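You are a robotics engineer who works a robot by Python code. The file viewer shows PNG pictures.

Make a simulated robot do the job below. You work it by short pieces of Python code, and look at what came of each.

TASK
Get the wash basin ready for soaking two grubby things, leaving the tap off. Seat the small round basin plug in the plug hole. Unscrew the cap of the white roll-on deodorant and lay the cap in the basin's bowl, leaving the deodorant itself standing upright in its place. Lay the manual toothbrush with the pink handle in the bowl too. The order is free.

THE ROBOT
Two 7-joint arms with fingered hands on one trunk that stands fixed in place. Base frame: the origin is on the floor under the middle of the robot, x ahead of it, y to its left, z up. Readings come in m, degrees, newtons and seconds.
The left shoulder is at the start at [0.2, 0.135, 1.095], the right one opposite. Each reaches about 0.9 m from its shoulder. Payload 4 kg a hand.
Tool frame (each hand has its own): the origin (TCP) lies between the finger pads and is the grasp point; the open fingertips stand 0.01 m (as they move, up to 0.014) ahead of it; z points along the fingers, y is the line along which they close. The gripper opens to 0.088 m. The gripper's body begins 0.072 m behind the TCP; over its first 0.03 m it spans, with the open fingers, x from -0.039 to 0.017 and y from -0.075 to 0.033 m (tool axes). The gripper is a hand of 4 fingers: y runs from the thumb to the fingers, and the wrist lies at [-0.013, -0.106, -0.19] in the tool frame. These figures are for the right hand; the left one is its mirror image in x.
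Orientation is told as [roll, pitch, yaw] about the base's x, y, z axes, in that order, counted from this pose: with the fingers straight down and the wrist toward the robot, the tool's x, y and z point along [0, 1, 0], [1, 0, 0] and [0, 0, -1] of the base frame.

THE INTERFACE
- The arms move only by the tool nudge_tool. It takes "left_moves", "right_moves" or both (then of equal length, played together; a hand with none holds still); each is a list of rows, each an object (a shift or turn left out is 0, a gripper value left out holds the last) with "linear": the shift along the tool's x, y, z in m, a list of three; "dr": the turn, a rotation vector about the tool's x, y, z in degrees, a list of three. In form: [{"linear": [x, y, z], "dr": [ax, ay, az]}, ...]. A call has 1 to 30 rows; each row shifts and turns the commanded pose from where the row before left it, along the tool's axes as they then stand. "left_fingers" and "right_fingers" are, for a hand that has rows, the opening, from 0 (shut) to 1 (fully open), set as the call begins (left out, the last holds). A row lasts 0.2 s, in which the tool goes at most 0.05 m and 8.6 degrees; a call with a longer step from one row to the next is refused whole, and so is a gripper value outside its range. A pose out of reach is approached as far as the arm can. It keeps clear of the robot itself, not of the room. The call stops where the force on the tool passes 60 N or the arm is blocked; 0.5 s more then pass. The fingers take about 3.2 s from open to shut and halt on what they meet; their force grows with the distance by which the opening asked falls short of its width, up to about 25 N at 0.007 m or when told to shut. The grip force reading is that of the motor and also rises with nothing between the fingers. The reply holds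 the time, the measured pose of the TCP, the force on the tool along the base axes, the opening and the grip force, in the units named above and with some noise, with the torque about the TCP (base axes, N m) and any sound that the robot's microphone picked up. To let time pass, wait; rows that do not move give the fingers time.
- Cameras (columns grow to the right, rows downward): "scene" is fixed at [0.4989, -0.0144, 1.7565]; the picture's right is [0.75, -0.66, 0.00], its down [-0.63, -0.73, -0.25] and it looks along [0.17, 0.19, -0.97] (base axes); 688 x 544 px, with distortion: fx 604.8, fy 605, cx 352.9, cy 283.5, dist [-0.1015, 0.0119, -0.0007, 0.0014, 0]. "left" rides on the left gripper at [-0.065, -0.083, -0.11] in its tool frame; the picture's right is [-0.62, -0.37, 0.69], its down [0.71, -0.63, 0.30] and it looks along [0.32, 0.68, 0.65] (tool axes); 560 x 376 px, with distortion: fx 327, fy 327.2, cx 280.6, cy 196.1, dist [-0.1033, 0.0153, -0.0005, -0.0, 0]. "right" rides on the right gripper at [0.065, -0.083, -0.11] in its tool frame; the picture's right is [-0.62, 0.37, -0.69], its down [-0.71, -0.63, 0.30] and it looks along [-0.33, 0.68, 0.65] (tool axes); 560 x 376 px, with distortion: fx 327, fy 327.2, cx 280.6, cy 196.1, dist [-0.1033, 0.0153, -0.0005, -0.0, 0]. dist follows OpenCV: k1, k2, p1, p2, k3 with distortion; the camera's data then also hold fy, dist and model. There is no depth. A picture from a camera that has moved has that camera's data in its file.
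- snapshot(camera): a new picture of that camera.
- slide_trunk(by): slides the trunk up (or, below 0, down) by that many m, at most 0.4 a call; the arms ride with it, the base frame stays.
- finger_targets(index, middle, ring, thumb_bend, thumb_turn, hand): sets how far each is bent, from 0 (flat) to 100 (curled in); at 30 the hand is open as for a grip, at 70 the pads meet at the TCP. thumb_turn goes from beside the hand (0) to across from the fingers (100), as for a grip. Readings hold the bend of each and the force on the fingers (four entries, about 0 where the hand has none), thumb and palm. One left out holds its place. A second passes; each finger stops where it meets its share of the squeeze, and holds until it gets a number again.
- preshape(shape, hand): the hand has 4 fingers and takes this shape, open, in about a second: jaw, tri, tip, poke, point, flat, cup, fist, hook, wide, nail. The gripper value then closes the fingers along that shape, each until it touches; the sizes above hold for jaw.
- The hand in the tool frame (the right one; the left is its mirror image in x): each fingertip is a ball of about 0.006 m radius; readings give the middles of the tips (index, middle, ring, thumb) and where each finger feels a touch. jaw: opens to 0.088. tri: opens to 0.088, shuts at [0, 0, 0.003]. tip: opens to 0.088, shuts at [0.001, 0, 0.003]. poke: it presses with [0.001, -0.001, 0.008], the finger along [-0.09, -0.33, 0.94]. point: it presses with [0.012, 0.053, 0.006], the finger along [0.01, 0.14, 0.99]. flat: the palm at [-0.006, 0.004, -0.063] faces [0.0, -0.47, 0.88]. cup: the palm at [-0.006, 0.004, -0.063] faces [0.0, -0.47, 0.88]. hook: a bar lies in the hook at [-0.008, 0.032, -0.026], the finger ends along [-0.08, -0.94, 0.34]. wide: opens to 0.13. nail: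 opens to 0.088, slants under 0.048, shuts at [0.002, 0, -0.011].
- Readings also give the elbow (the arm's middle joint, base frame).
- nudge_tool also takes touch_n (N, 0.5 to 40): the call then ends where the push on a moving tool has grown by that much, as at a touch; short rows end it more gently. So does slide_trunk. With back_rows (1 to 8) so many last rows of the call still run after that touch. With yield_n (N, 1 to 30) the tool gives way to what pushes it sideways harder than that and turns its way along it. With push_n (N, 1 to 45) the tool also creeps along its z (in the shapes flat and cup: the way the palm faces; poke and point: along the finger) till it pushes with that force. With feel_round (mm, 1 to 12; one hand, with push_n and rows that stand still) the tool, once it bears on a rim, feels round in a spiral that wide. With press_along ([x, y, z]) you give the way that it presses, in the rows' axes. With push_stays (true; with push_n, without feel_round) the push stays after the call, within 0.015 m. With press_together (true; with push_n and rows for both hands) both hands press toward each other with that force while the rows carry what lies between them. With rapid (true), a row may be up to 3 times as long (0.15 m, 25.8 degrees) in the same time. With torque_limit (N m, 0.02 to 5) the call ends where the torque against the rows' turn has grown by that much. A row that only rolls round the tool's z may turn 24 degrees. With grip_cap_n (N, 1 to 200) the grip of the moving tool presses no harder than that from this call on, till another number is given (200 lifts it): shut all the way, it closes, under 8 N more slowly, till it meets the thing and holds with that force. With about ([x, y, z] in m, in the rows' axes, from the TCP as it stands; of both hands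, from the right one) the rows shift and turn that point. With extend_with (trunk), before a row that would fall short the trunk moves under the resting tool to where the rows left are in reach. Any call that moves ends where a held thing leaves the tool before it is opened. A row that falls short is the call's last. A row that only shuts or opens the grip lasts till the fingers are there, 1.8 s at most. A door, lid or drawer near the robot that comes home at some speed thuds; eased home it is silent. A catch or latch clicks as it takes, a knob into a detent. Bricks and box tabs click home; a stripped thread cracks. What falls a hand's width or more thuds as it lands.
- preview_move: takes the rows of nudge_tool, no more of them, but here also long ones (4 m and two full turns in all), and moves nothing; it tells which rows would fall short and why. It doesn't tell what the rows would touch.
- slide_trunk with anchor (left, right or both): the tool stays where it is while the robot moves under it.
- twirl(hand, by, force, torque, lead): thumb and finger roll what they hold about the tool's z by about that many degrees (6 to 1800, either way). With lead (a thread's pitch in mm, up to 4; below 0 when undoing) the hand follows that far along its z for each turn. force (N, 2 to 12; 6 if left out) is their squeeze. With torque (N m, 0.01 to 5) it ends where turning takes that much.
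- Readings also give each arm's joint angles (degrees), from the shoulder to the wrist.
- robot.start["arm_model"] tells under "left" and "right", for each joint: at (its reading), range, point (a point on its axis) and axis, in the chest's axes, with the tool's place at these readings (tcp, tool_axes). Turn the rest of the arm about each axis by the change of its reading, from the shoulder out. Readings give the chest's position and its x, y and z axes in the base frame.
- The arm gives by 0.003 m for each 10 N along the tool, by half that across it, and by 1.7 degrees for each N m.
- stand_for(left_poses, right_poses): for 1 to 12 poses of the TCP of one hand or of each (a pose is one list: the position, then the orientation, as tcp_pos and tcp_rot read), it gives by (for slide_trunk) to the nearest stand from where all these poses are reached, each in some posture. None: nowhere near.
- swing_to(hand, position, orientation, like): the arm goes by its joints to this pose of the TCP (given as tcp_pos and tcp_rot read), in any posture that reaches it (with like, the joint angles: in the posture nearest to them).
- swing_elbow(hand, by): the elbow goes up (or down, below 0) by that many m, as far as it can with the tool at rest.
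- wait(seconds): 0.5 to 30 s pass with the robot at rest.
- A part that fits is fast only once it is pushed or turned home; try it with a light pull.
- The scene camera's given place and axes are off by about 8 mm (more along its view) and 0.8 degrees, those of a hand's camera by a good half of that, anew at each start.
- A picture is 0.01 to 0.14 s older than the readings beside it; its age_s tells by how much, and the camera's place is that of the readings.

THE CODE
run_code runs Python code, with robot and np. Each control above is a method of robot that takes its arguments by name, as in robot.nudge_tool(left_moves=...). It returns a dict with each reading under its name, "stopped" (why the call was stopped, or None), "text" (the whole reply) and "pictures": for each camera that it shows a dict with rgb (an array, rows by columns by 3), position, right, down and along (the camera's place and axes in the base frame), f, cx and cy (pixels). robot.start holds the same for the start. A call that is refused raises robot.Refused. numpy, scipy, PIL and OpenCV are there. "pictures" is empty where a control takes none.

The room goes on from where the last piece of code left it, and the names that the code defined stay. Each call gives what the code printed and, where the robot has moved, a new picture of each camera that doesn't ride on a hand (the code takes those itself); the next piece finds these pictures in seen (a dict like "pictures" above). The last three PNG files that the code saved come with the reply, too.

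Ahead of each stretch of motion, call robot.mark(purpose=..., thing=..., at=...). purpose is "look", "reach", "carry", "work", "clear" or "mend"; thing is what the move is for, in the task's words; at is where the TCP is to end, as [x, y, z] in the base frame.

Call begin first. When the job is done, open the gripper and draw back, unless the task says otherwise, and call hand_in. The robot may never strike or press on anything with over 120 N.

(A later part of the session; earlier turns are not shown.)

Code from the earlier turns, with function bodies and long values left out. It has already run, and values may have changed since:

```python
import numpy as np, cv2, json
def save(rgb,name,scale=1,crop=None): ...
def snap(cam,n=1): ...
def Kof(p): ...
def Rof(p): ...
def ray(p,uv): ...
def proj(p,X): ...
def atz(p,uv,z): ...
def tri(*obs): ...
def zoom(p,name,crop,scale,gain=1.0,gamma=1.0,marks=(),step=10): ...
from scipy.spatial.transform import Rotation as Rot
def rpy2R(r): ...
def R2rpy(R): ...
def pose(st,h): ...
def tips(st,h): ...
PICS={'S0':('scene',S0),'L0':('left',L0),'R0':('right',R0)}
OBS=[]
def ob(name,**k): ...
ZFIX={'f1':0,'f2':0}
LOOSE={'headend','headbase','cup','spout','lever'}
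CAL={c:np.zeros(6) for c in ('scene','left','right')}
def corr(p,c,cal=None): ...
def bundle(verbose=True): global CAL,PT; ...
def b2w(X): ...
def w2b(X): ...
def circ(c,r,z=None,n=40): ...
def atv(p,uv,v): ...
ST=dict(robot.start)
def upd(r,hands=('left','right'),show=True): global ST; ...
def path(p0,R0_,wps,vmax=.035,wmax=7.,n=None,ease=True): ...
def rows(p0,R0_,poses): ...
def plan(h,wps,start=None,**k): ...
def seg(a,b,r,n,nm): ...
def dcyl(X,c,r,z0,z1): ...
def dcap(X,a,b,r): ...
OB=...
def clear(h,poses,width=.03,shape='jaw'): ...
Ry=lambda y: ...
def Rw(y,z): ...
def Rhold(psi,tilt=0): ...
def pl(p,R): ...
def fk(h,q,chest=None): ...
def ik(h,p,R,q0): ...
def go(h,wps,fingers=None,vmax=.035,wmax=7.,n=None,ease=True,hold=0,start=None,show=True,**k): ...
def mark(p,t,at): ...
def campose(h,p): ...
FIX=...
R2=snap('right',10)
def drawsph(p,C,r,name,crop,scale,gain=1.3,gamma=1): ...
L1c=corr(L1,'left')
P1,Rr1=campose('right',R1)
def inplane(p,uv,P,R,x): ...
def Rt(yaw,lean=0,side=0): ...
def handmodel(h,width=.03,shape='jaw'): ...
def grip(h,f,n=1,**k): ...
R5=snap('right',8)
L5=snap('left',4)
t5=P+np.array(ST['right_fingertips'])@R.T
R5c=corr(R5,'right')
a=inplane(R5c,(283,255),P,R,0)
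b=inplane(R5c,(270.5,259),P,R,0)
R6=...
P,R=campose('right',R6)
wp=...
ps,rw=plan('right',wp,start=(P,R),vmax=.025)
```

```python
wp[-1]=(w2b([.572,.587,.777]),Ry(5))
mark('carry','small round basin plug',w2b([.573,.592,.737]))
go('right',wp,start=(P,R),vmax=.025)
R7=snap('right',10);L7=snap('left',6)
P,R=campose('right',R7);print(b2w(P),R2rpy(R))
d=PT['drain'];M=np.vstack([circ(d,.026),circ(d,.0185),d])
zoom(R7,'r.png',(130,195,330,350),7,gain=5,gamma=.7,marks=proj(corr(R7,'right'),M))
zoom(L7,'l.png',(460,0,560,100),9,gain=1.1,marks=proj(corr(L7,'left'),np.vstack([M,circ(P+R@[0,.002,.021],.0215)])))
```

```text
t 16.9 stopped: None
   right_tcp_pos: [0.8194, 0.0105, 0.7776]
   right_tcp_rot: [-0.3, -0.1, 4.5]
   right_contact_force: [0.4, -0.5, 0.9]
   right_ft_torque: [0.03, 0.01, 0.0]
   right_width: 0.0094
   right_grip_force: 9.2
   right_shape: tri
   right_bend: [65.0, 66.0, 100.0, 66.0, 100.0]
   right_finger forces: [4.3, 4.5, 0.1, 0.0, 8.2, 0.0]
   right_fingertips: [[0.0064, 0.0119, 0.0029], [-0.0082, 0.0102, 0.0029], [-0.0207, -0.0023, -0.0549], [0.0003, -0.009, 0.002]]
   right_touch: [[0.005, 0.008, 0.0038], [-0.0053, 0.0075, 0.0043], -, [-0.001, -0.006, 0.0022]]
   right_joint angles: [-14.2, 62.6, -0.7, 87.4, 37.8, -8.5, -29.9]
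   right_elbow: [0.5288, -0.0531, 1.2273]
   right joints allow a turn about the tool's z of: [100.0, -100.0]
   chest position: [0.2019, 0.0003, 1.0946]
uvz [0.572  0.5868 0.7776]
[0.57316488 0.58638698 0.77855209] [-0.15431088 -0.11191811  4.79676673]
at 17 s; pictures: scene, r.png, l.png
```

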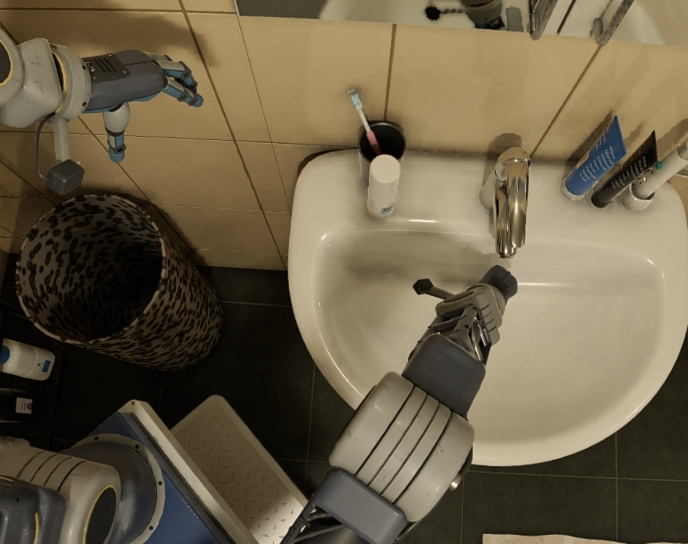

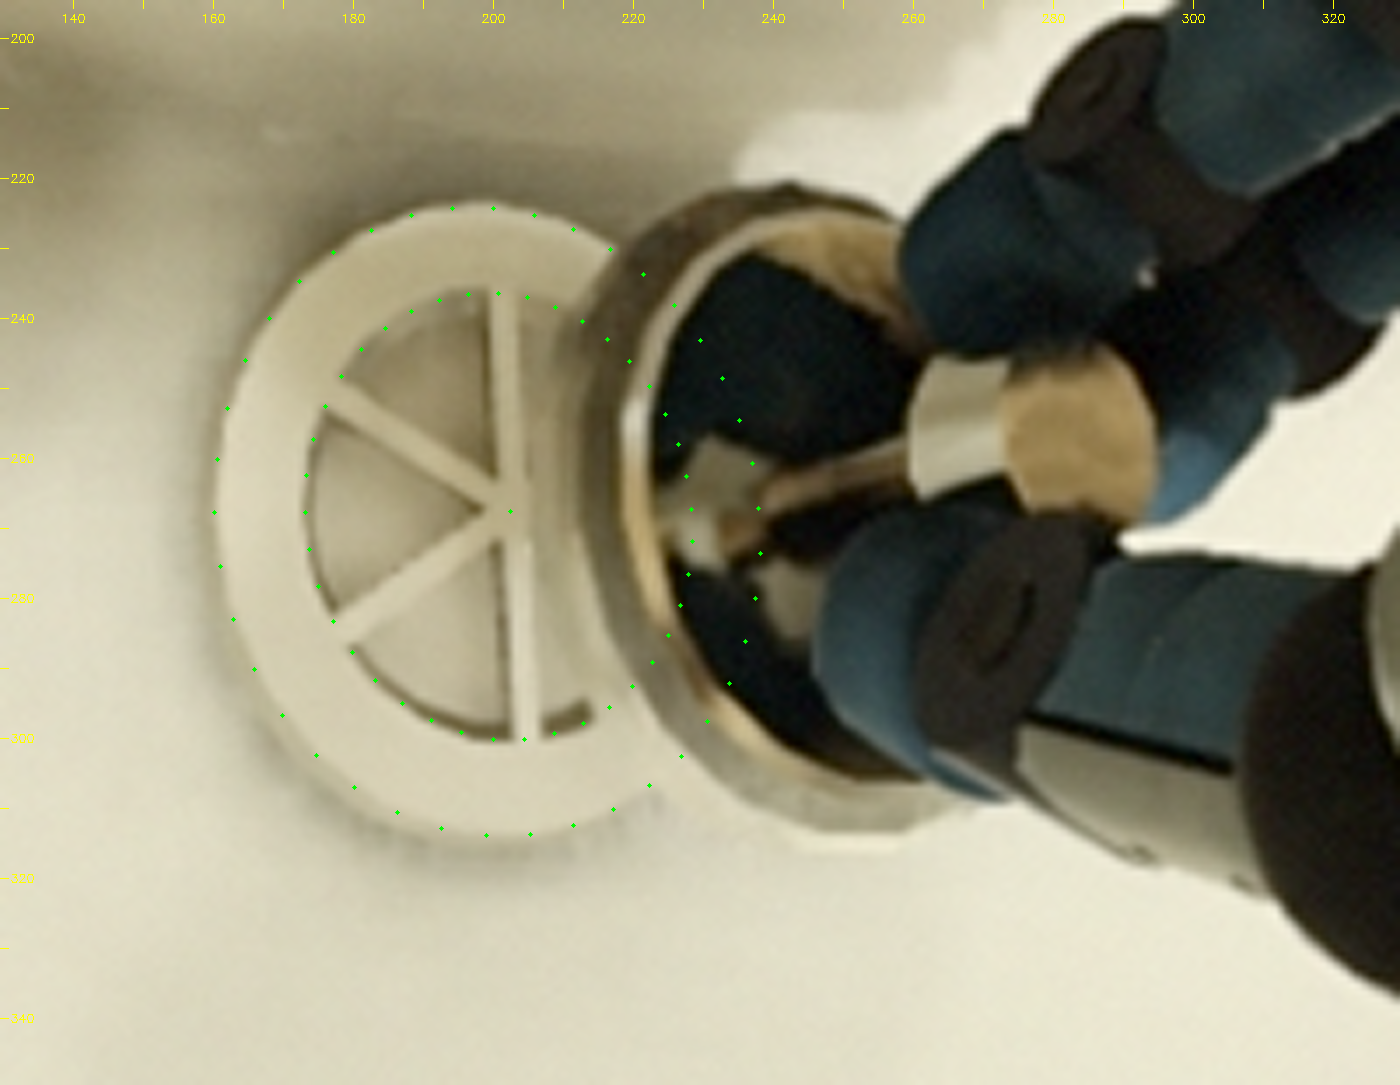

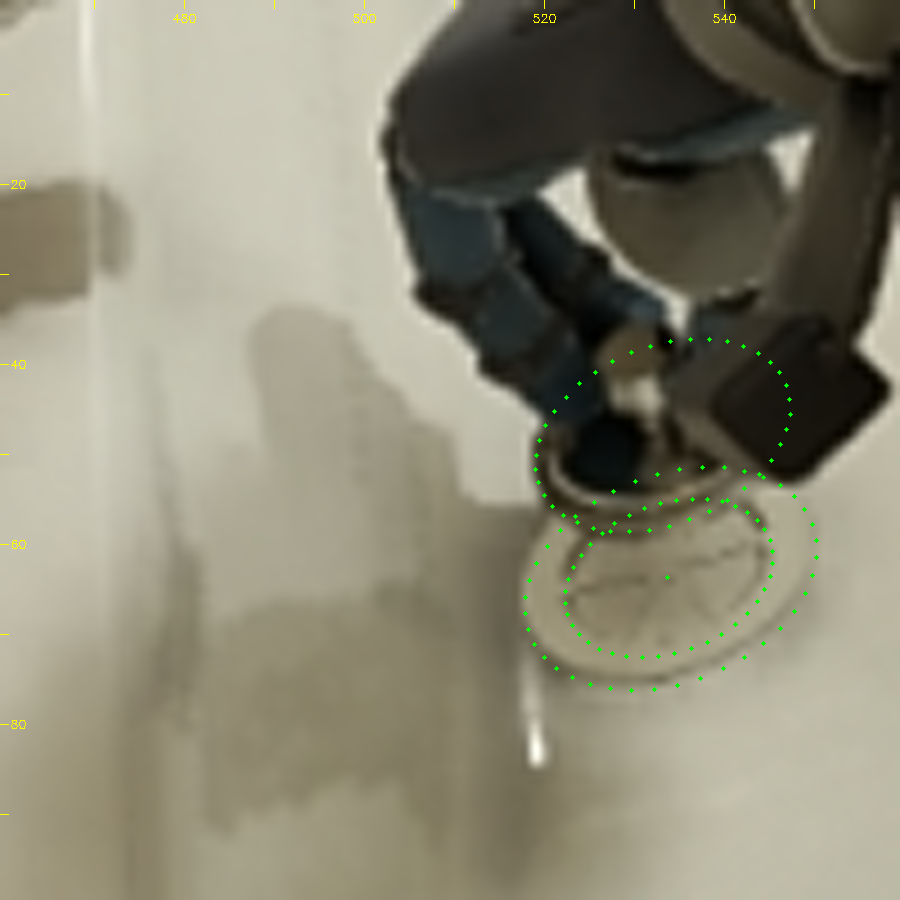

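```python
R7c=corr(R7,'right')
kk=R.T@(atz(R7c,(283.6,258),P[2]+.0006)-P);print(kk)
d=atz(R7c,(202.3,267.4),.7142);print(b2w(d))
T=d-Ry(5)@np.array([kk[0],kk[1],0]);T[2]=.745
ps=path(P,R,[(T+[0,0,.01],Ry(5)),(T,Ry(5))],n=6,ease=False)+[(T-[0,0,.0012*i],Ry(5)) for i in range(1,14)]
mark('carry','small round basin plug',T-[0,0,.008])
r=upd(robot.nudge_tool(right_moves=rows(P,R,ps),touch_n=2),('right',))
R8=snap('right',10);L8=snap('left',6)
P,R=campose('right',R8);print(b2w(P),R2rpy(R))
zoom(R8,'r.png',(150,195,350,350),7,gain=4,gamma=.7,marks=proj(corr(R8,'right'),M[:40]))
zoom(L8,'l.png',(460,0,560,100),9,gain=1.1)
```

```text
[-0.00096038  0.00183897 -0.00059382]
[0.57388864 0.59321075 0.7142    ]
t 20.8 stopped: stopped in row 16 (right hand): the force on the tool changed by as much as was asked; the commanded pose now lies on the row's line, as far along as the tool got
   right_tcp_pos: [0.8237, 0.0136, 0.7343]
   right_tcp_rot: [0.1, 0.1, 5.0]
   right_contact_force: [-0.6, 0.0, 1.1]
   right_ft_torque: [0.04, -0.01, -0.01]
   right_width: 0.0094
   right_grip_force: 9.3
   right_shape: tri
   right_bend: [65.0, 66.0, 100.0, 66.0, 100.0]
   right_finger forces: [4.6, 4.5, 0.0, 0.0, 8.4, 0.0]
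   right_fingertips: [[0.0064, 0.0119, 0.0029], [-0.0082, 0.0102, 0.0029], [-0.0207, -0.0023, -0.0549], [0.0003, -0.009, 0.002]]
   right_touch: [[0.0047, 0.0084, 0.0029], [-0.0054, 0.0067, 0.0029], -, [0.0002, -0.0057, 0.0032]]
   right_joint angles: [-13.0, 68.9, 1.3, 82.9, 35.9, -10.4, -29.4]
   right_elbow: [0.5398, -0.0545, 1.1904]
   right joints allow a turn about the tool's z of: [20.0, -90.0]
   chest position: [0.2018, 0.0003, 1.0946]
   stopped in row 16 (right hand): the force on the tool changed by as much as was asked; the commanded pose now lies on the row's line, as far along as the tool got
[0.57133688 0.59313702 0.73467913] [0.07122127 0.03734666 5.09559032]
at 21 s; pictures: scene, r.png, l.png
```

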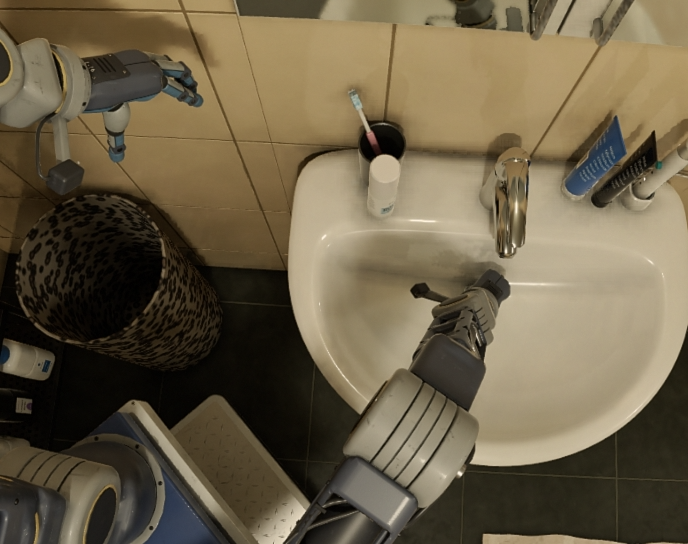

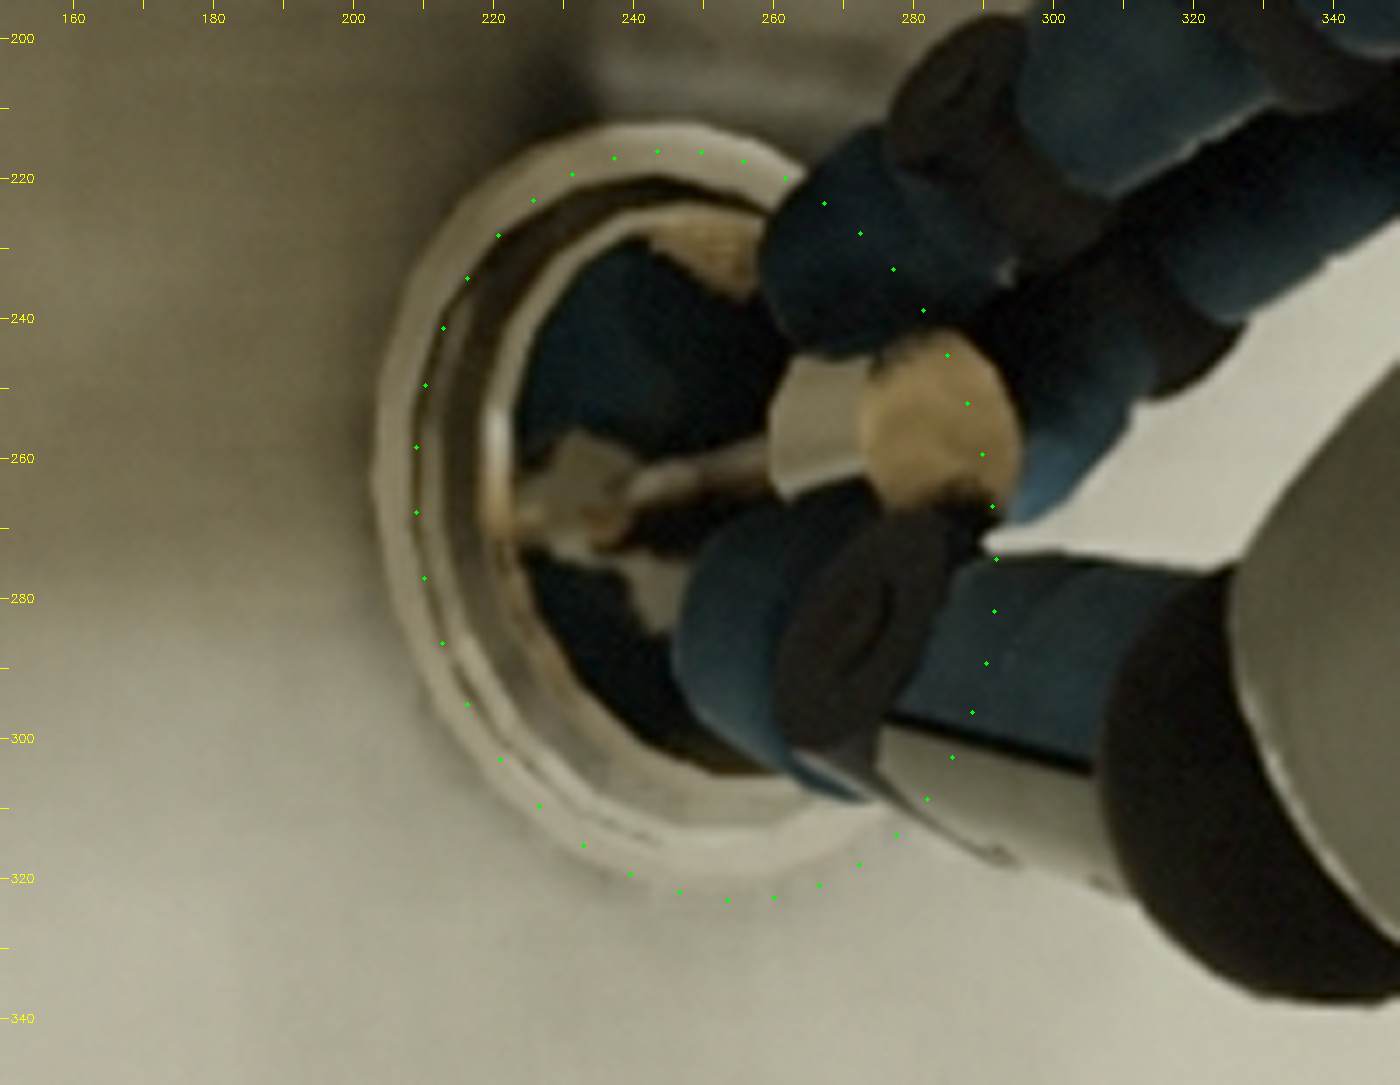

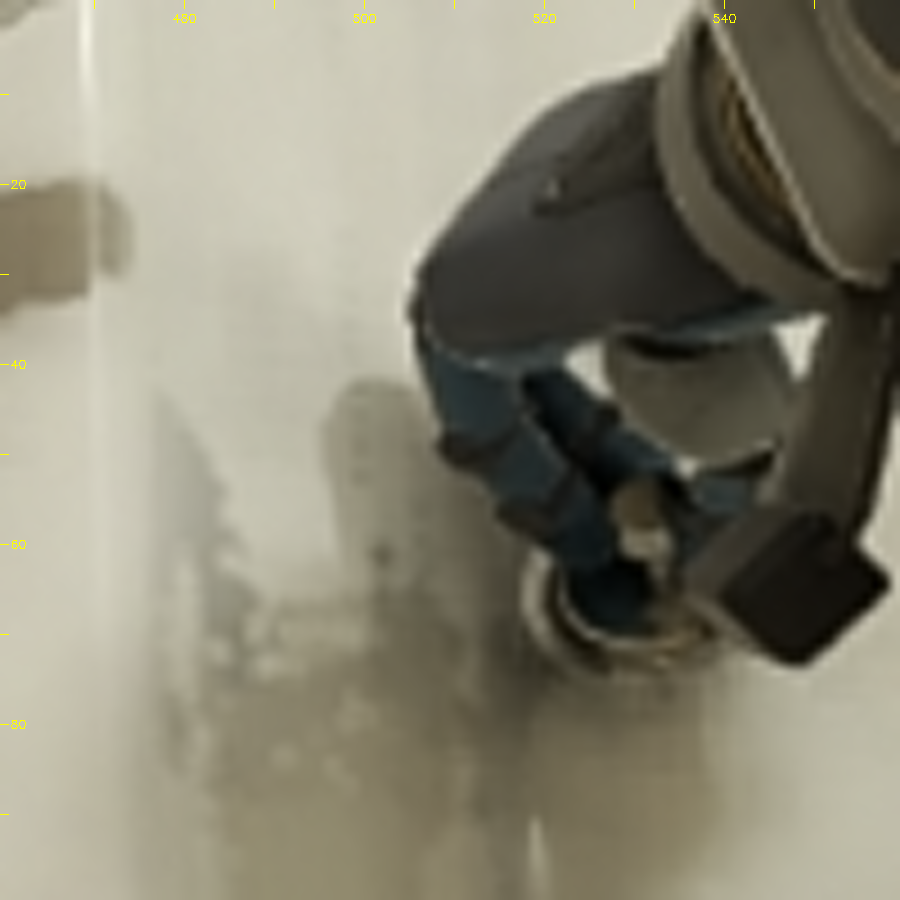

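```python
mark('work','small round basin plug',P)
r=upd(robot.nudge_tool(right_moves=[{'linear':[0,0,0]}]*4,push_n=5),('right',))
R9=snap('right',10)
P,R=campose('right',R9);print(b2w(P),R2rpy(R))
zoom(R9,'r.png',(150,195,350,350),7,gain=4,gamma=.7)
```

```text
t 21.9 stopped: None
   right_tcp_pos: [0.8235, 0.0146, 0.7337]
   right_tcp_rot: [0.1, 0.1, 5.0]
   right_contact_force: [0.1, 0.7, 4.0]
   right_mean force: [-0.04, 0.45, 3.39]
   right_ft_torque: [-0.01, -0.01, 0.02]
   right_width: 0.0085
   right_grip_force: 8.4
   right_shape: tri
   right_bend: [66.0, 67.0, 100.0, 66.0, 100.0]
   right_finger forces: [4.2, 5.0, 0.0, 0.0, 8.5, 0.1]
   right_fingertips: [[0.0064, 0.0119, 0.0029], [-0.0064, 0.0105, 0.0035], [-0.0207, -0.0023, -0.0549], [0.0006, -0.0111, 0.0042]]
   right_touch: [[0.0049, 0.0077, 0.003], [-0.0053, 0.0073, 0.0037], -, [-0.0006, -0.0064, 0.0032]]
   right_joint angles: [-13.0, 69.1, 1.3, 82.7, 35.9, -10.5, -29.3]
   right_elbow: [0.5414, -0.0548, 1.1876]
   right joints allow a turn about the tool's z of: [20.0, -90.0]
   chest position: [0.2017, 0.0003, 1.0947]
[0.57352859 0.59317101 0.73355635] [-2.95241151e-03 -2.69994896e-02  5.03400724e+00]
at 22 s; pictures: scene, r.png
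```

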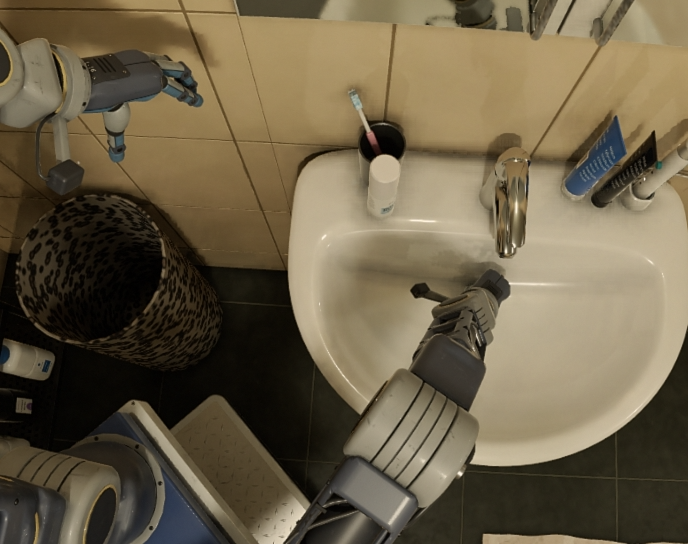

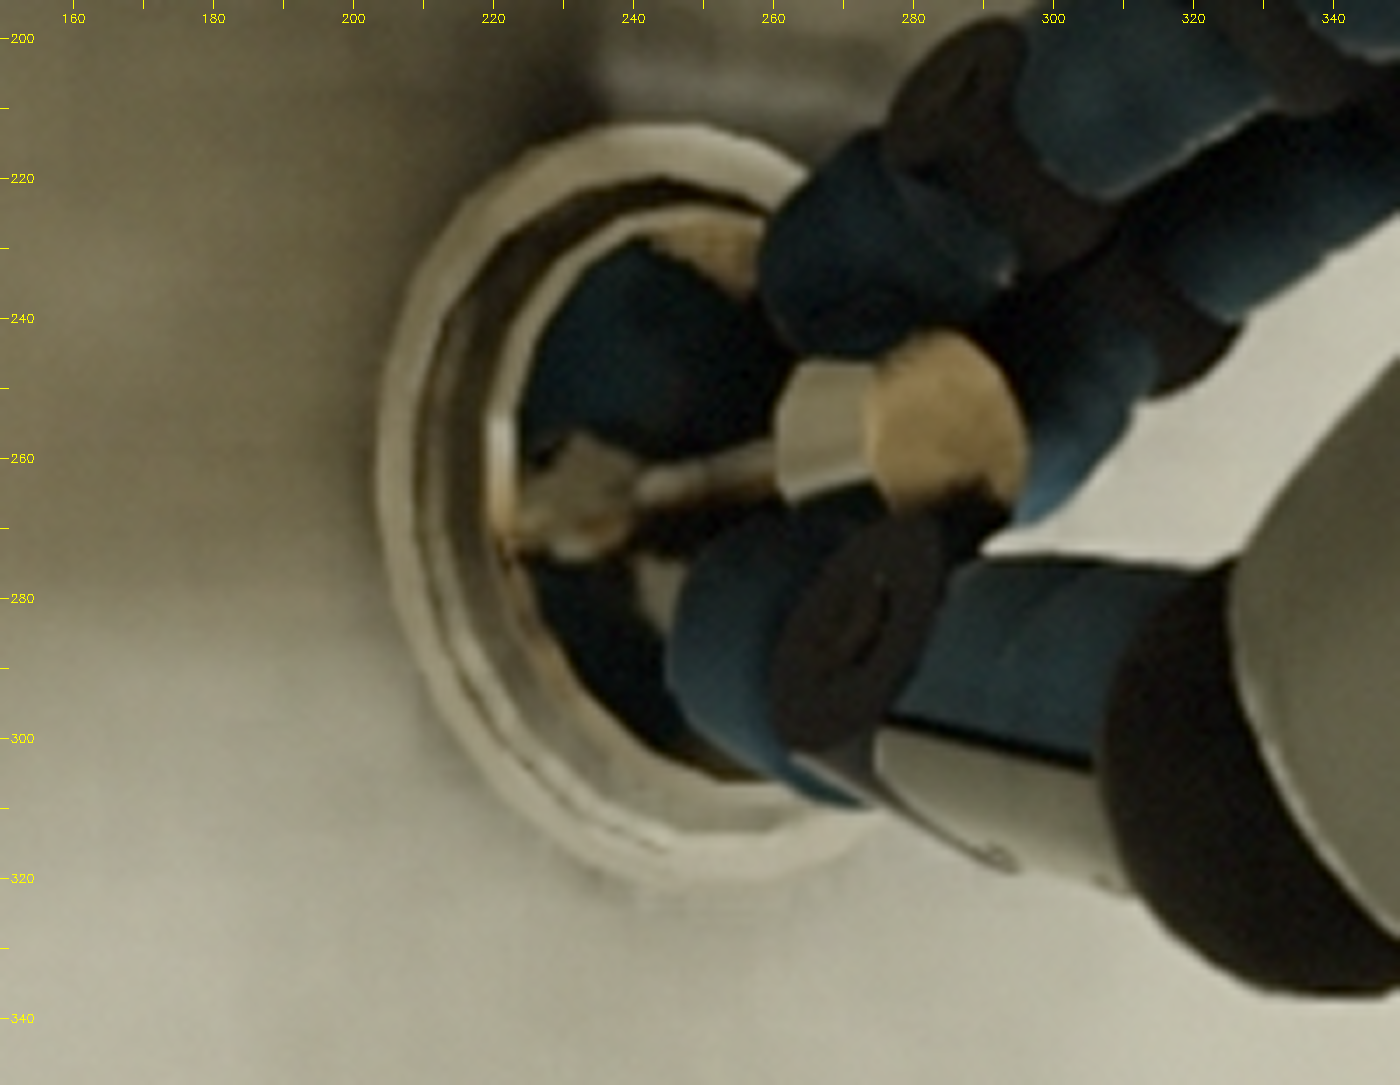

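```python
DEO=w2b([.390,.6975,0])
RH=Rhold(55,18);TH=DEO+[0,0,.912]-.003*RH[:,2]
print(R2rpy(RH),np.degrees(Rot.from_matrix(R.T@RH).magnitude()))
print('ring PIP',inplane(L1c,(407,35),P1,Rr1,-.028))
from scipy.spatial.transform import Slerp
def sl(A,B,t): return Slerp([0,1],Rot.from_matrix([A,B]))(t).as_matrix()
P,R=pose(ST,'right')
wpR=[(P+[0,0,.022],R),(w2b([.535,.555,.81]),sl(R,RH,.15)),(w2b([.445,.57,.905]),sl(R,RH,.7)),(TH-.055*RH[:,2],RH)]
psR,rwR=plan('right',wpR,vmax=.03);print(len(psR))
q=np.array(ST['right_joint angles'])
for i,p in enumerate(psR):
    c=clear('right',[p],min(.07,.026+.0055*i),'tri');q,e=ik('right',*p,q);print(i,b2w(p[0]).round(3),{k:c[k][:2] for k in('deo','tap','basin')},q.round(0))
wpL=[(w2b([.33,.685,1.10]),Ry(-35)),(DEO+[0,0,1.035],Ry(-45))]
psL,rwL=plan('left',wpL,n=len(psR));print(clear('left',psL,.08,'tri'))
print(robot.preview_move(right_moves=rwR,left_moves=rwL)['text'])
# whole unscrewing stroke
Pl,Rl=pose(ST,'left')
a=[(DEO+[0,0,1.035],Ry(-45))]*5+[(DEO+[0,0,.982],Ry(y)) for y in range(-45,136,15)]
b=wpR+[(TH,RH)]*(len(a)-4)
print(robot.preview_move(left_moves=rows(Pl,Rl,a),right_moves=rows(P,R,b))['text'])
```

```text
[ 72.   0. -35.] 81.0401609472274
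ring PIP [-0.028   0.0299 -0.0144]
16
0 [0.572 0.593 0.743] {'deo': (0.111, 'cam'), 'tap': (0.046, 'flange'), 'basin': (0.015, 'fing')} [-13.  68.   1.  83.  36. -10. -29.]
1 [0.571 0.592 0.762] {'deo': (0.112, 'cam'), 'tap': (0.035, 'back'), 'basin': (0.02, 'fing')} [-14.  65.   0.  85.  37.  -9. -29.]
2 [0.56  0.577 0.783] {'deo': (0.125, 'cam'), 'tap': (0.036, 'back'), 'basin': (0.041, 'fing')} [ -8.  61.   7.  92.  33. -14. -27.]
3 [0.545 0.56  0.799] {'deo': (0.142, 'cam'), 'tap': (0.043, 'back'), 'basin': (0.062, 'fing')} [ -2.  58.  15. 100.  27. -20. -23.]
4 [0.527 0.555 0.819] {'deo': (0.151, 'cam'), 'tap': (0.048, 'palm'), 'basin': (0.07, 'fing')} [  4.  56.  22. 106.  23. -25. -18.]
5 [0.512 0.556 0.838] {'deo': (0.154, 'cam'), 'tap': (0.051, 'fing'), 'basin': (0.072, 'fing')} [  8.  55.  28. 111.  20. -30. -12.]
6 [0.499 0.557 0.854] {'deo': (0.148, 'fing'), 'tap': (0.048, 'fing'), 'basin': (0.073, 'fing')} [ 12.  55.  33. 114.  18. -35.  -7.]
7 [0.486 0.559 0.868] {'deo': (0.14, 'fing'), 'tap': (0.048, 'fing'), 'basin': (0.074, 'fing')} [ 15.  56.  37. 117.  15. -40.  -2.]
8 [0.474 0.562 0.881] {'deo': (0.132, 'fing'), 'tap': (0.052, 'fing'), 'basin': (0.078, 'fing')} [ 17.  57.  41. 120.  13. -45.   3.]
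9 [0.461 0.565 0.892] {'deo': (0.124, 'fing'), 'tap': (0.059, 'fing'), 'basin': (0.083, 'fing')} [ 19.  59.  44. 122.  12. -51.   8.]
10 [0.449 0.569 0.902] {'deo': (0.116, 'fing'), 'tap': (0.068, 'fing'), 'basin': (0.087, 'fing')} [ 19.  61.  47. 124.  10. -57.  12.]
11 [0.436 0.576 0.911] {'deo': (0.104, 'fing'), 'tap': (0.076, 'fing'), 'basin': (0.087, 'fing')} [ 19.  63.  49. 125.   9. -63.  16.]
12 [0.423 0.594 0.919] {'deo': (0.084, 'thumb'), 'tap': (0.081, 'fing'), 'basin': (0.079, 'fing')} [ 17.  67.  51. 124.   9. -68.  19.]
13 [0.411 0.618 0.925] {'deo': (0.06, 'thumb'), 'tap': (0.088, 'fing'), 'basin': (0.07, 'fing')} [ 14.  70.  53. 120.   8. -72.  22.]
14 [0.403 0.635 0.928] {'deo': (0.045, 'thumb'), 'tap': (0.095, 'fing'), 'basin': (0.066, 'fing')} [ 12.  73.  54. 118.   8. -75.  24.]
15 [0.4   0.643 0.93 ] {'deo': (0.038, 'fing'), 'tap': (0.099, 'fing'), 'basin': (0.065, 'curl')} [ 11.  74.  55. 116.   8. -76.  25.]
{'wall': (0.041, 'wrist', 15), 'deo': (0.034, 'thumb', 15), 'cup': (0.084, 'thumb', 15), 'brush': (0.086, 'curl', 15), 'tap': (0.119, 'fing', 15), 'basin': (0.175, 'thumb', 15)}
every row is in reach
left fingertips at the last pose, as now bent (base frame): [[0.799, 0.179, 1.034], [0.81, 0.189, 1.033], [0.82, 0.199, 1.036], [0.733, 0.253, 1.035]]
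right fingertips at the last pose, as now bent (base frame): [[0.749, 0.17, 0.933], [0.746, 0.167, 0.919], [0.701, 0.126, 0.924], [0.73, 0.181, 0.926]]
every row is in reach
left fingertips at the last pose, as now bent (base frame): [[0.737, 0.256, 0.981], [0.726, 0.246, 0.98], [0.716, 0.237, 0.983], [0.803, 0.182, 0.982]]
right fingertips at the last pose, as now bent (base frame): [[0.779, 0.213, 0.916], [0.776, 0.21, 0.902], [0.731, 0.169, 0.907], [0.76, 0.224, 0.909]]
at 22 s; pictures: scene
```

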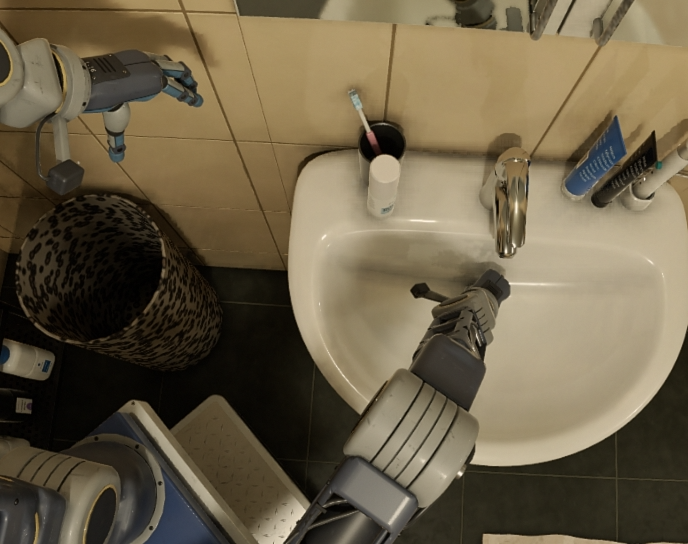

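```python
mark('clear','small round basin plug',P+[0,0,.022])
grip('right',.27,1)
mark('reach','white roll-on deodorant',TH)
upd(robot.preshape(shape='tri',hand='left'),('left',),show=False)
P,R=pose(ST,'right');wpR[0]=(P+[0,0,.022],R)
psR,rwR=plan('right',wpR,vmax=.03);psL,rwL=plan('left',wpL,n=len(psR))
upd(robot.nudge_tool(right_moves=rwR,left_moves=rwL,right_fingers=.72,left_fingers=.68,grip_cap_n=200))
Ra=snap('right',10);La=snap('left',6);Sa=snap('scene',6)
for h,p in (('right',Ra),('left',La)):
    P,R=campose(h,p);print(h,b2w(P),R2rpy(R))
c=DEO;MD=np.vstack([circ(c,.0185,.999),circ(c,.021,.952),circ(c,.021,.853)])
zoom(Ra,'r.png',(0,0,560,376),2.5,gain=4,gamma=.8,step=20,marks=proj(corr(Ra,'right'),np.vstack([MD,tips(ST,'right')])))
zoom(La,'l.png',(0,0,560,376),2.5,gain=1.1,step=20,marks=proj(corr(La,'left'),np.vstack([MD,tips(ST,'left')])))
zoom(Sa,'s.png',(440,265,520,330),10)
```

```text
t 24.0 stopped: None
   right_tcp_pos: [0.8233, 0.0147, 0.7346]
   right_tcp_rot: [0.1, 0.2, 5.0]
   right_contact_force: [0.6, 0.2, 0.2]
   right_mean force: [-0.13, 0.19, 0.35]
   right_ft_torque: [-0.01, 0.02, 0.01]
   right_width: 0.023
   right_grip_force: 0.1
   right_shape: tri
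   right_bend: [59.0, 59.0, 96.0, 60.0, 100.0]
   right_finger forces: [0.0, 0.0, 0.0, 0.1, 0.0, 0.1]
   right_fingertips: [[0.0067, 0.0187, 0.0034], [-0.007, 0.0185, 0.0036], [-0.021, -0.0058, -0.0483], [0.0001, -0.0189, 0.003]]
   right_joint angles: [-13.1, 69.0, 1.1, 82.7, 36.0, -10.2, -29.3]
   right_elbow: [0.5387, -0.0527, 1.1899]
   right joints allow a turn about the tool's z of: [20.0, -90.0]
   chest position: [0.2019, 0.0003, 1.0946]
t 29.2 stopped: None
   left_tcp_pos: [0.7702, 0.2172, 1.0356]
   left_tcp_rot: [-0.2, 0.2, -44.8]
   left_contact_force: [-0.9, -0.3, 0.2]
   left_ft_torque: [-0.02, 0.0, 0.0]
   left_width: 0.0587
   left_grip_force: 0.2
   left_shape: tri
   left_bend: [43.0, 43.0, 95.0, 45.0, 99.0]
   left_finger forces: [0.0, 0.0, 0.1, 0.1, 0.0, 0.0]
   left_fingertips: [[-0.0063, 0.0368, 0.0038], [0.0069, 0.0362, 0.0028], [0.0201, -0.0062, -0.0455], [0.0004, -0.0363, 0.002]]
   left_joint angles: [24.7, 35.9, 9.7, 86.7, 38.3, 46.2, -86.8]
   left_elbow: [0.4197, 0.2307, 1.3655]
   right_tcp_pos: [0.736, 0.1709, 0.926]
   right_tcp_rot: [71.9, -0.1, -35.1]
   right_contact_force: [-0.7, -0.5, 0.2]
   right_ft_torque: [0.02, 0.02, 0.01]
   right_width: 0.065
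   right_grip_force: 0.1
   right_shape: tri
   right_bend: [41.0, 41.0, 95.0, 40.0, 99.0]
   right_finger forces: [0.0, 0.1, 0.0, 0.0, 0.0, 0.0]
   right_fingertips: [[0.007, 0.0374, 0.003], [-0.007, 0.0384, 0.0032], [-0.0206, -0.0054, -0.0471], [0.0005, -0.0394, 0.0031]]
   right_joint angles: [12.0, 75.9, 56.3, 116.5, 6.8, -77.1, 23.2]
   right_elbow: [0.5519, -0.1773, 1.1602]
   left joints allow a turn about the tool's z of: [80.0, -190.0]
   right joints allow a turn about the tool's z of: [220.0, -290.0]
   chest position: [0.2023, 0.0004, 1.0947]
right [0.4000907  0.64211505 0.92520489] [ 71.91195797  -0.20968517 -35.25501399]
left [0.39164582 0.69830315 1.03478214] [ -0.17506484   0.32086714 -44.99106559]
at 29 s; pictures: scene, r.png, l.png, s.png
```

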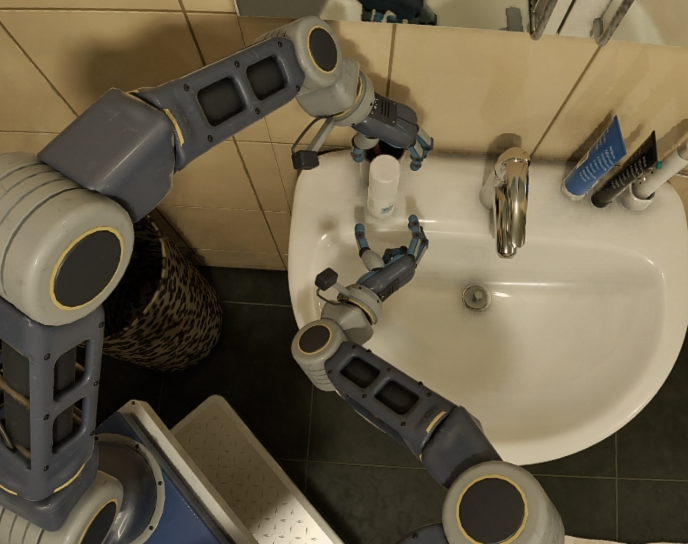

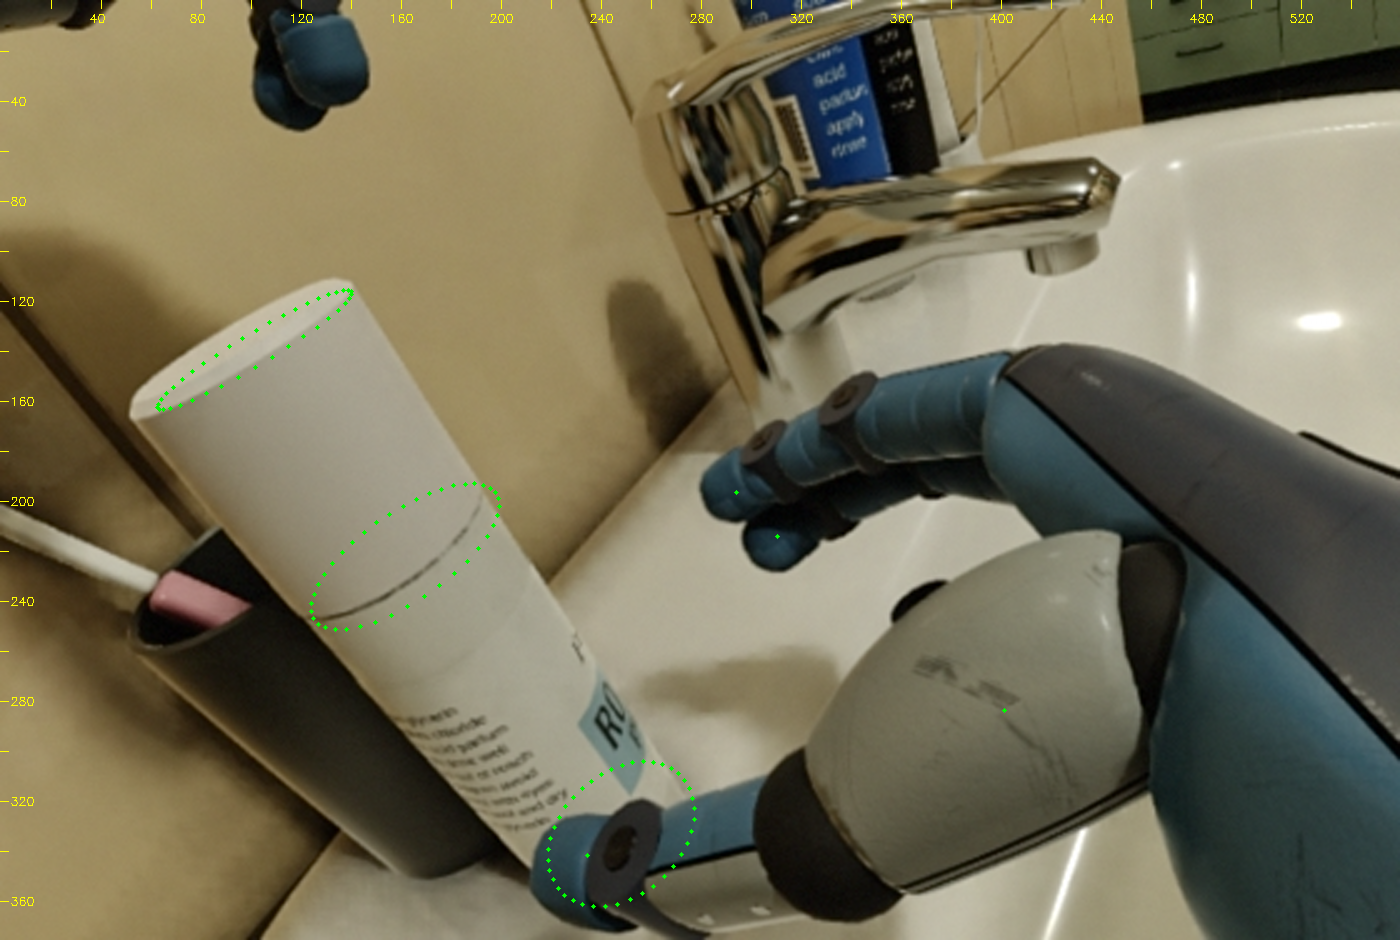

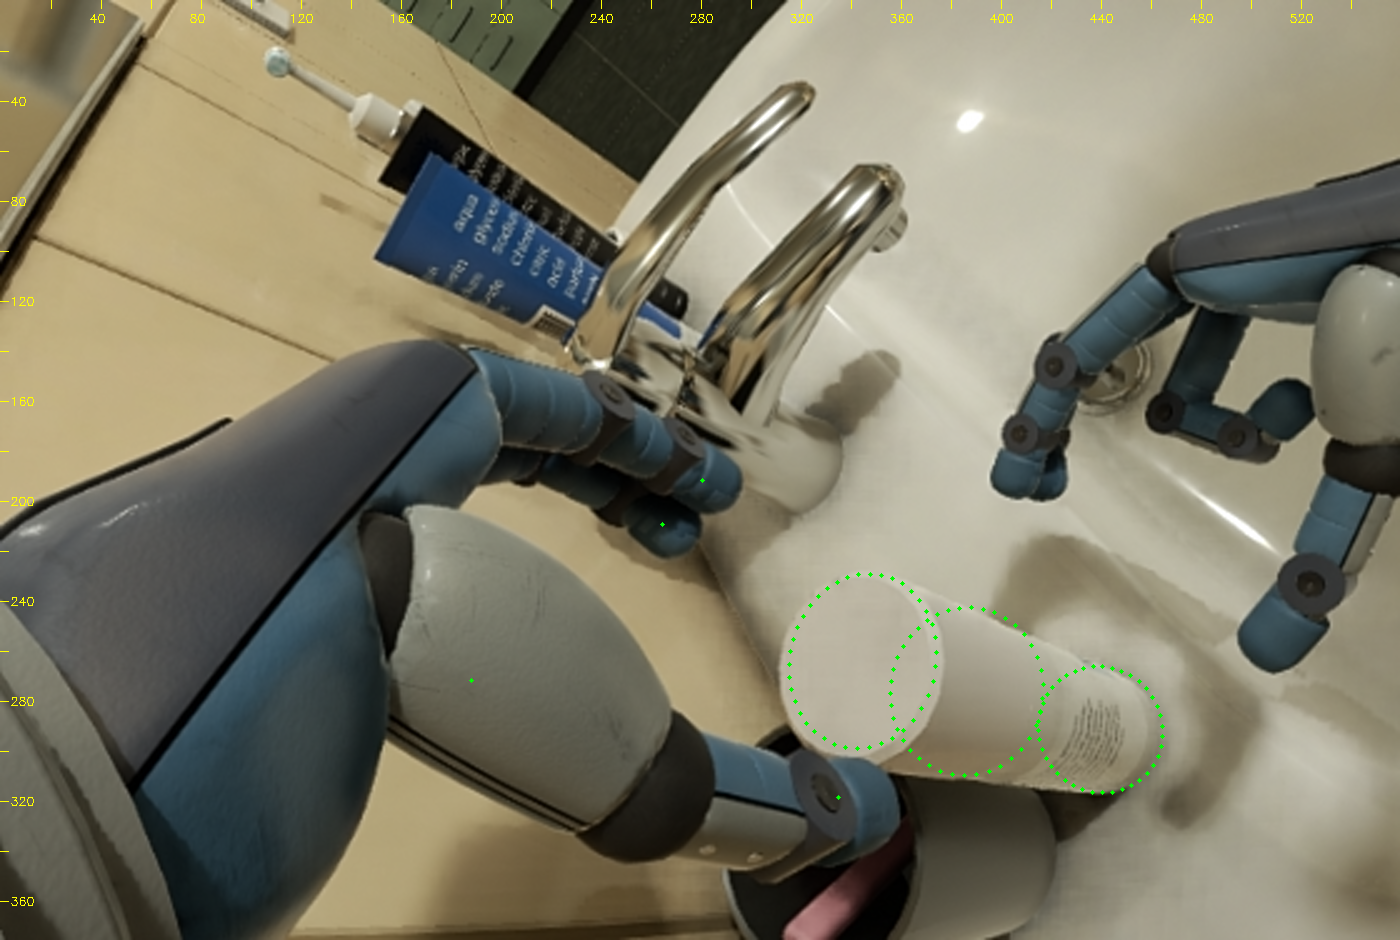

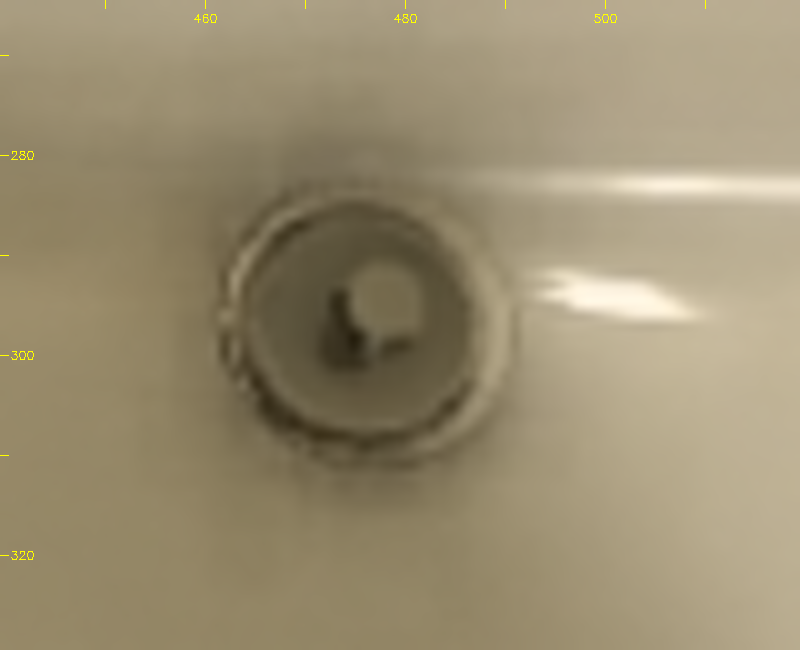

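```python
PICS.update(Ra=('right',Ra),La=('left',La),R2=('right',R2),R7=('right',R7),Sa=('scene',Sa))
ob('captop',Ra=(97,136.5),La=(343.5,265))
ob('pinktop',Ra=(64,237))
ob('lab1',R1=(80.5,180),R2=(128,112),Ra=(230.5,290.5));ob('lab2',R1=(66.5,198.5),R2=(97.5,151),Ra=(253,318))
ob('drain',R7=(202.3,267.4));ob('lever',La=(323,35));ZFIX['drain']=.712
LOOSE|={'lab1','lab2'}
def avgpose(h,p):
    P,R=campose(h,p);Q,S=pose(ST,h);return (P+Q)/2,sl(R,S,.5)
PR,RR=avgpose('right',Ra);PL,RL=avgpose('left',La)
a=PR+np.array(ST['right_fingertips'])@RR.T;b=PL+np.array(ST['left_fingertips'])@RL.T
FIX+=[('Ra',a[0],(293,194.5),2),('Ra',a[1],(310.5,214.5),2),('Ra',b[0],(130,25),3),('Ra',b[1],(117,36),3),
('La',a[0],(406,189),2),('La',a[1],(417.5,190.5),2),('La',a[3],(509,254),3),('La',b[0],(282.5,191),2),('La',b[1],(266,209),2)]
bundle(False)
for c in CAL: print(c,CAL[c][:3].round(4),np.degrees(CAL[c][3:]).round(2))
for n in ('captop','pinktop','headbase','headend','lab1','lab2','drain','lever','cup'): print(n,b2w(PT[n]).round(4),[(p,(proj(corr(PICS[p][1],PICS[p][0]),PT[n])-uv).round(1).tolist()) for m,p,uv in OBS if m==n])
for p,X,uv,_ in FIX[-9:]: print(p,(proj(corr(PICS[p][1],PICS[p][0]),X)-uv).round(1),end='; ')
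c=PT['captop'];MD=np.vstack([circ(c,.0185),circ(c,.021,.955),circ(c,.021,.912),circ(c,.021,.853)])
zoom(Ra,'r.png',(0,90,330,376),4,gain=4,gamma=.8,step=10,marks=proj(corr(Ra,'right'),MD))
zoom(La,'l.png',(280,200,500,376),6,gain=1.1,step=10,marks=proj(corr(La,'left'),MD))
```

```text
scene [ 0.0038 -0.0014 -0.009 ] [-0.58  0.27  0.27]
left [-0.0023  0.0034  0.0012] [ 0.2  -0.13 -0.15]
right [-0.0054  0.0001  0.0081] [0.13 0.21 0.21]
captop [0.3896 0.6983 0.9995] [('S0', [-0.4, 0.3]), ('L0', [0.2, -0.2]), ('Ra', [-0.1, 0.3]), ('La', [-0.4, -0.2])]
pinktop [0.3649 0.7791 0.951 ] [('S0', [-0.0, 0.1]), ('L0', [0.2, 1.2]), ('Ra', [0.1, -0.4])]
headbase [0.3485 0.7923 0.9929] [('S0', [-0.1, -0.4]), ('L0', [0.4, -0.1])]
headend [0.3369 0.8032 1.0225] [('S0', [0.1, 0.2]), ('L0', [-0.2, 0.0])]
lab1 [0.3913 0.6786 0.9028] [('R1', [0.3, -2.1]), ('R2', [-0.2, -0.0]), ('Ra', [2.8, -0.4])]
lab2 [0.3913 0.6783 0.8774] [('R1', [0.3, -1.5]), ('R2', [-0.4, 0.4]), ('Ra', [0.8, -0.4])]
drain [0.5752 0.5937 0.713 ] [('S0', [0.0, 0.2]), ('L0', [-0.1, 0.1]), ('R0', [0.4, -0.3]), ('R7', [-0.2, 0.1])]
lever [0.5792 0.6049 0.978 ] [('S0', [1.1, 0.2]), ('R0', [-2.7, 0.9]), ('La', [-1.5, -0.4])]
cup [0.3854 0.7602 0.9495] [('S0', [0.0, 0.4]), ('L0', [-0.4, 0.0])]
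Ra [0.8 2.2]; Ra [-0.2  0. ]; Ra [1.5 1.6]; Ra [-1.2 -2. ]; La [1.1 0.9]; La [-0.5 -0.1]; La [-0.5  1.4]; La [-0.6  0.4]; La [-0.1 -0. ];
at 29 s; pictures: r.png, l.png
```

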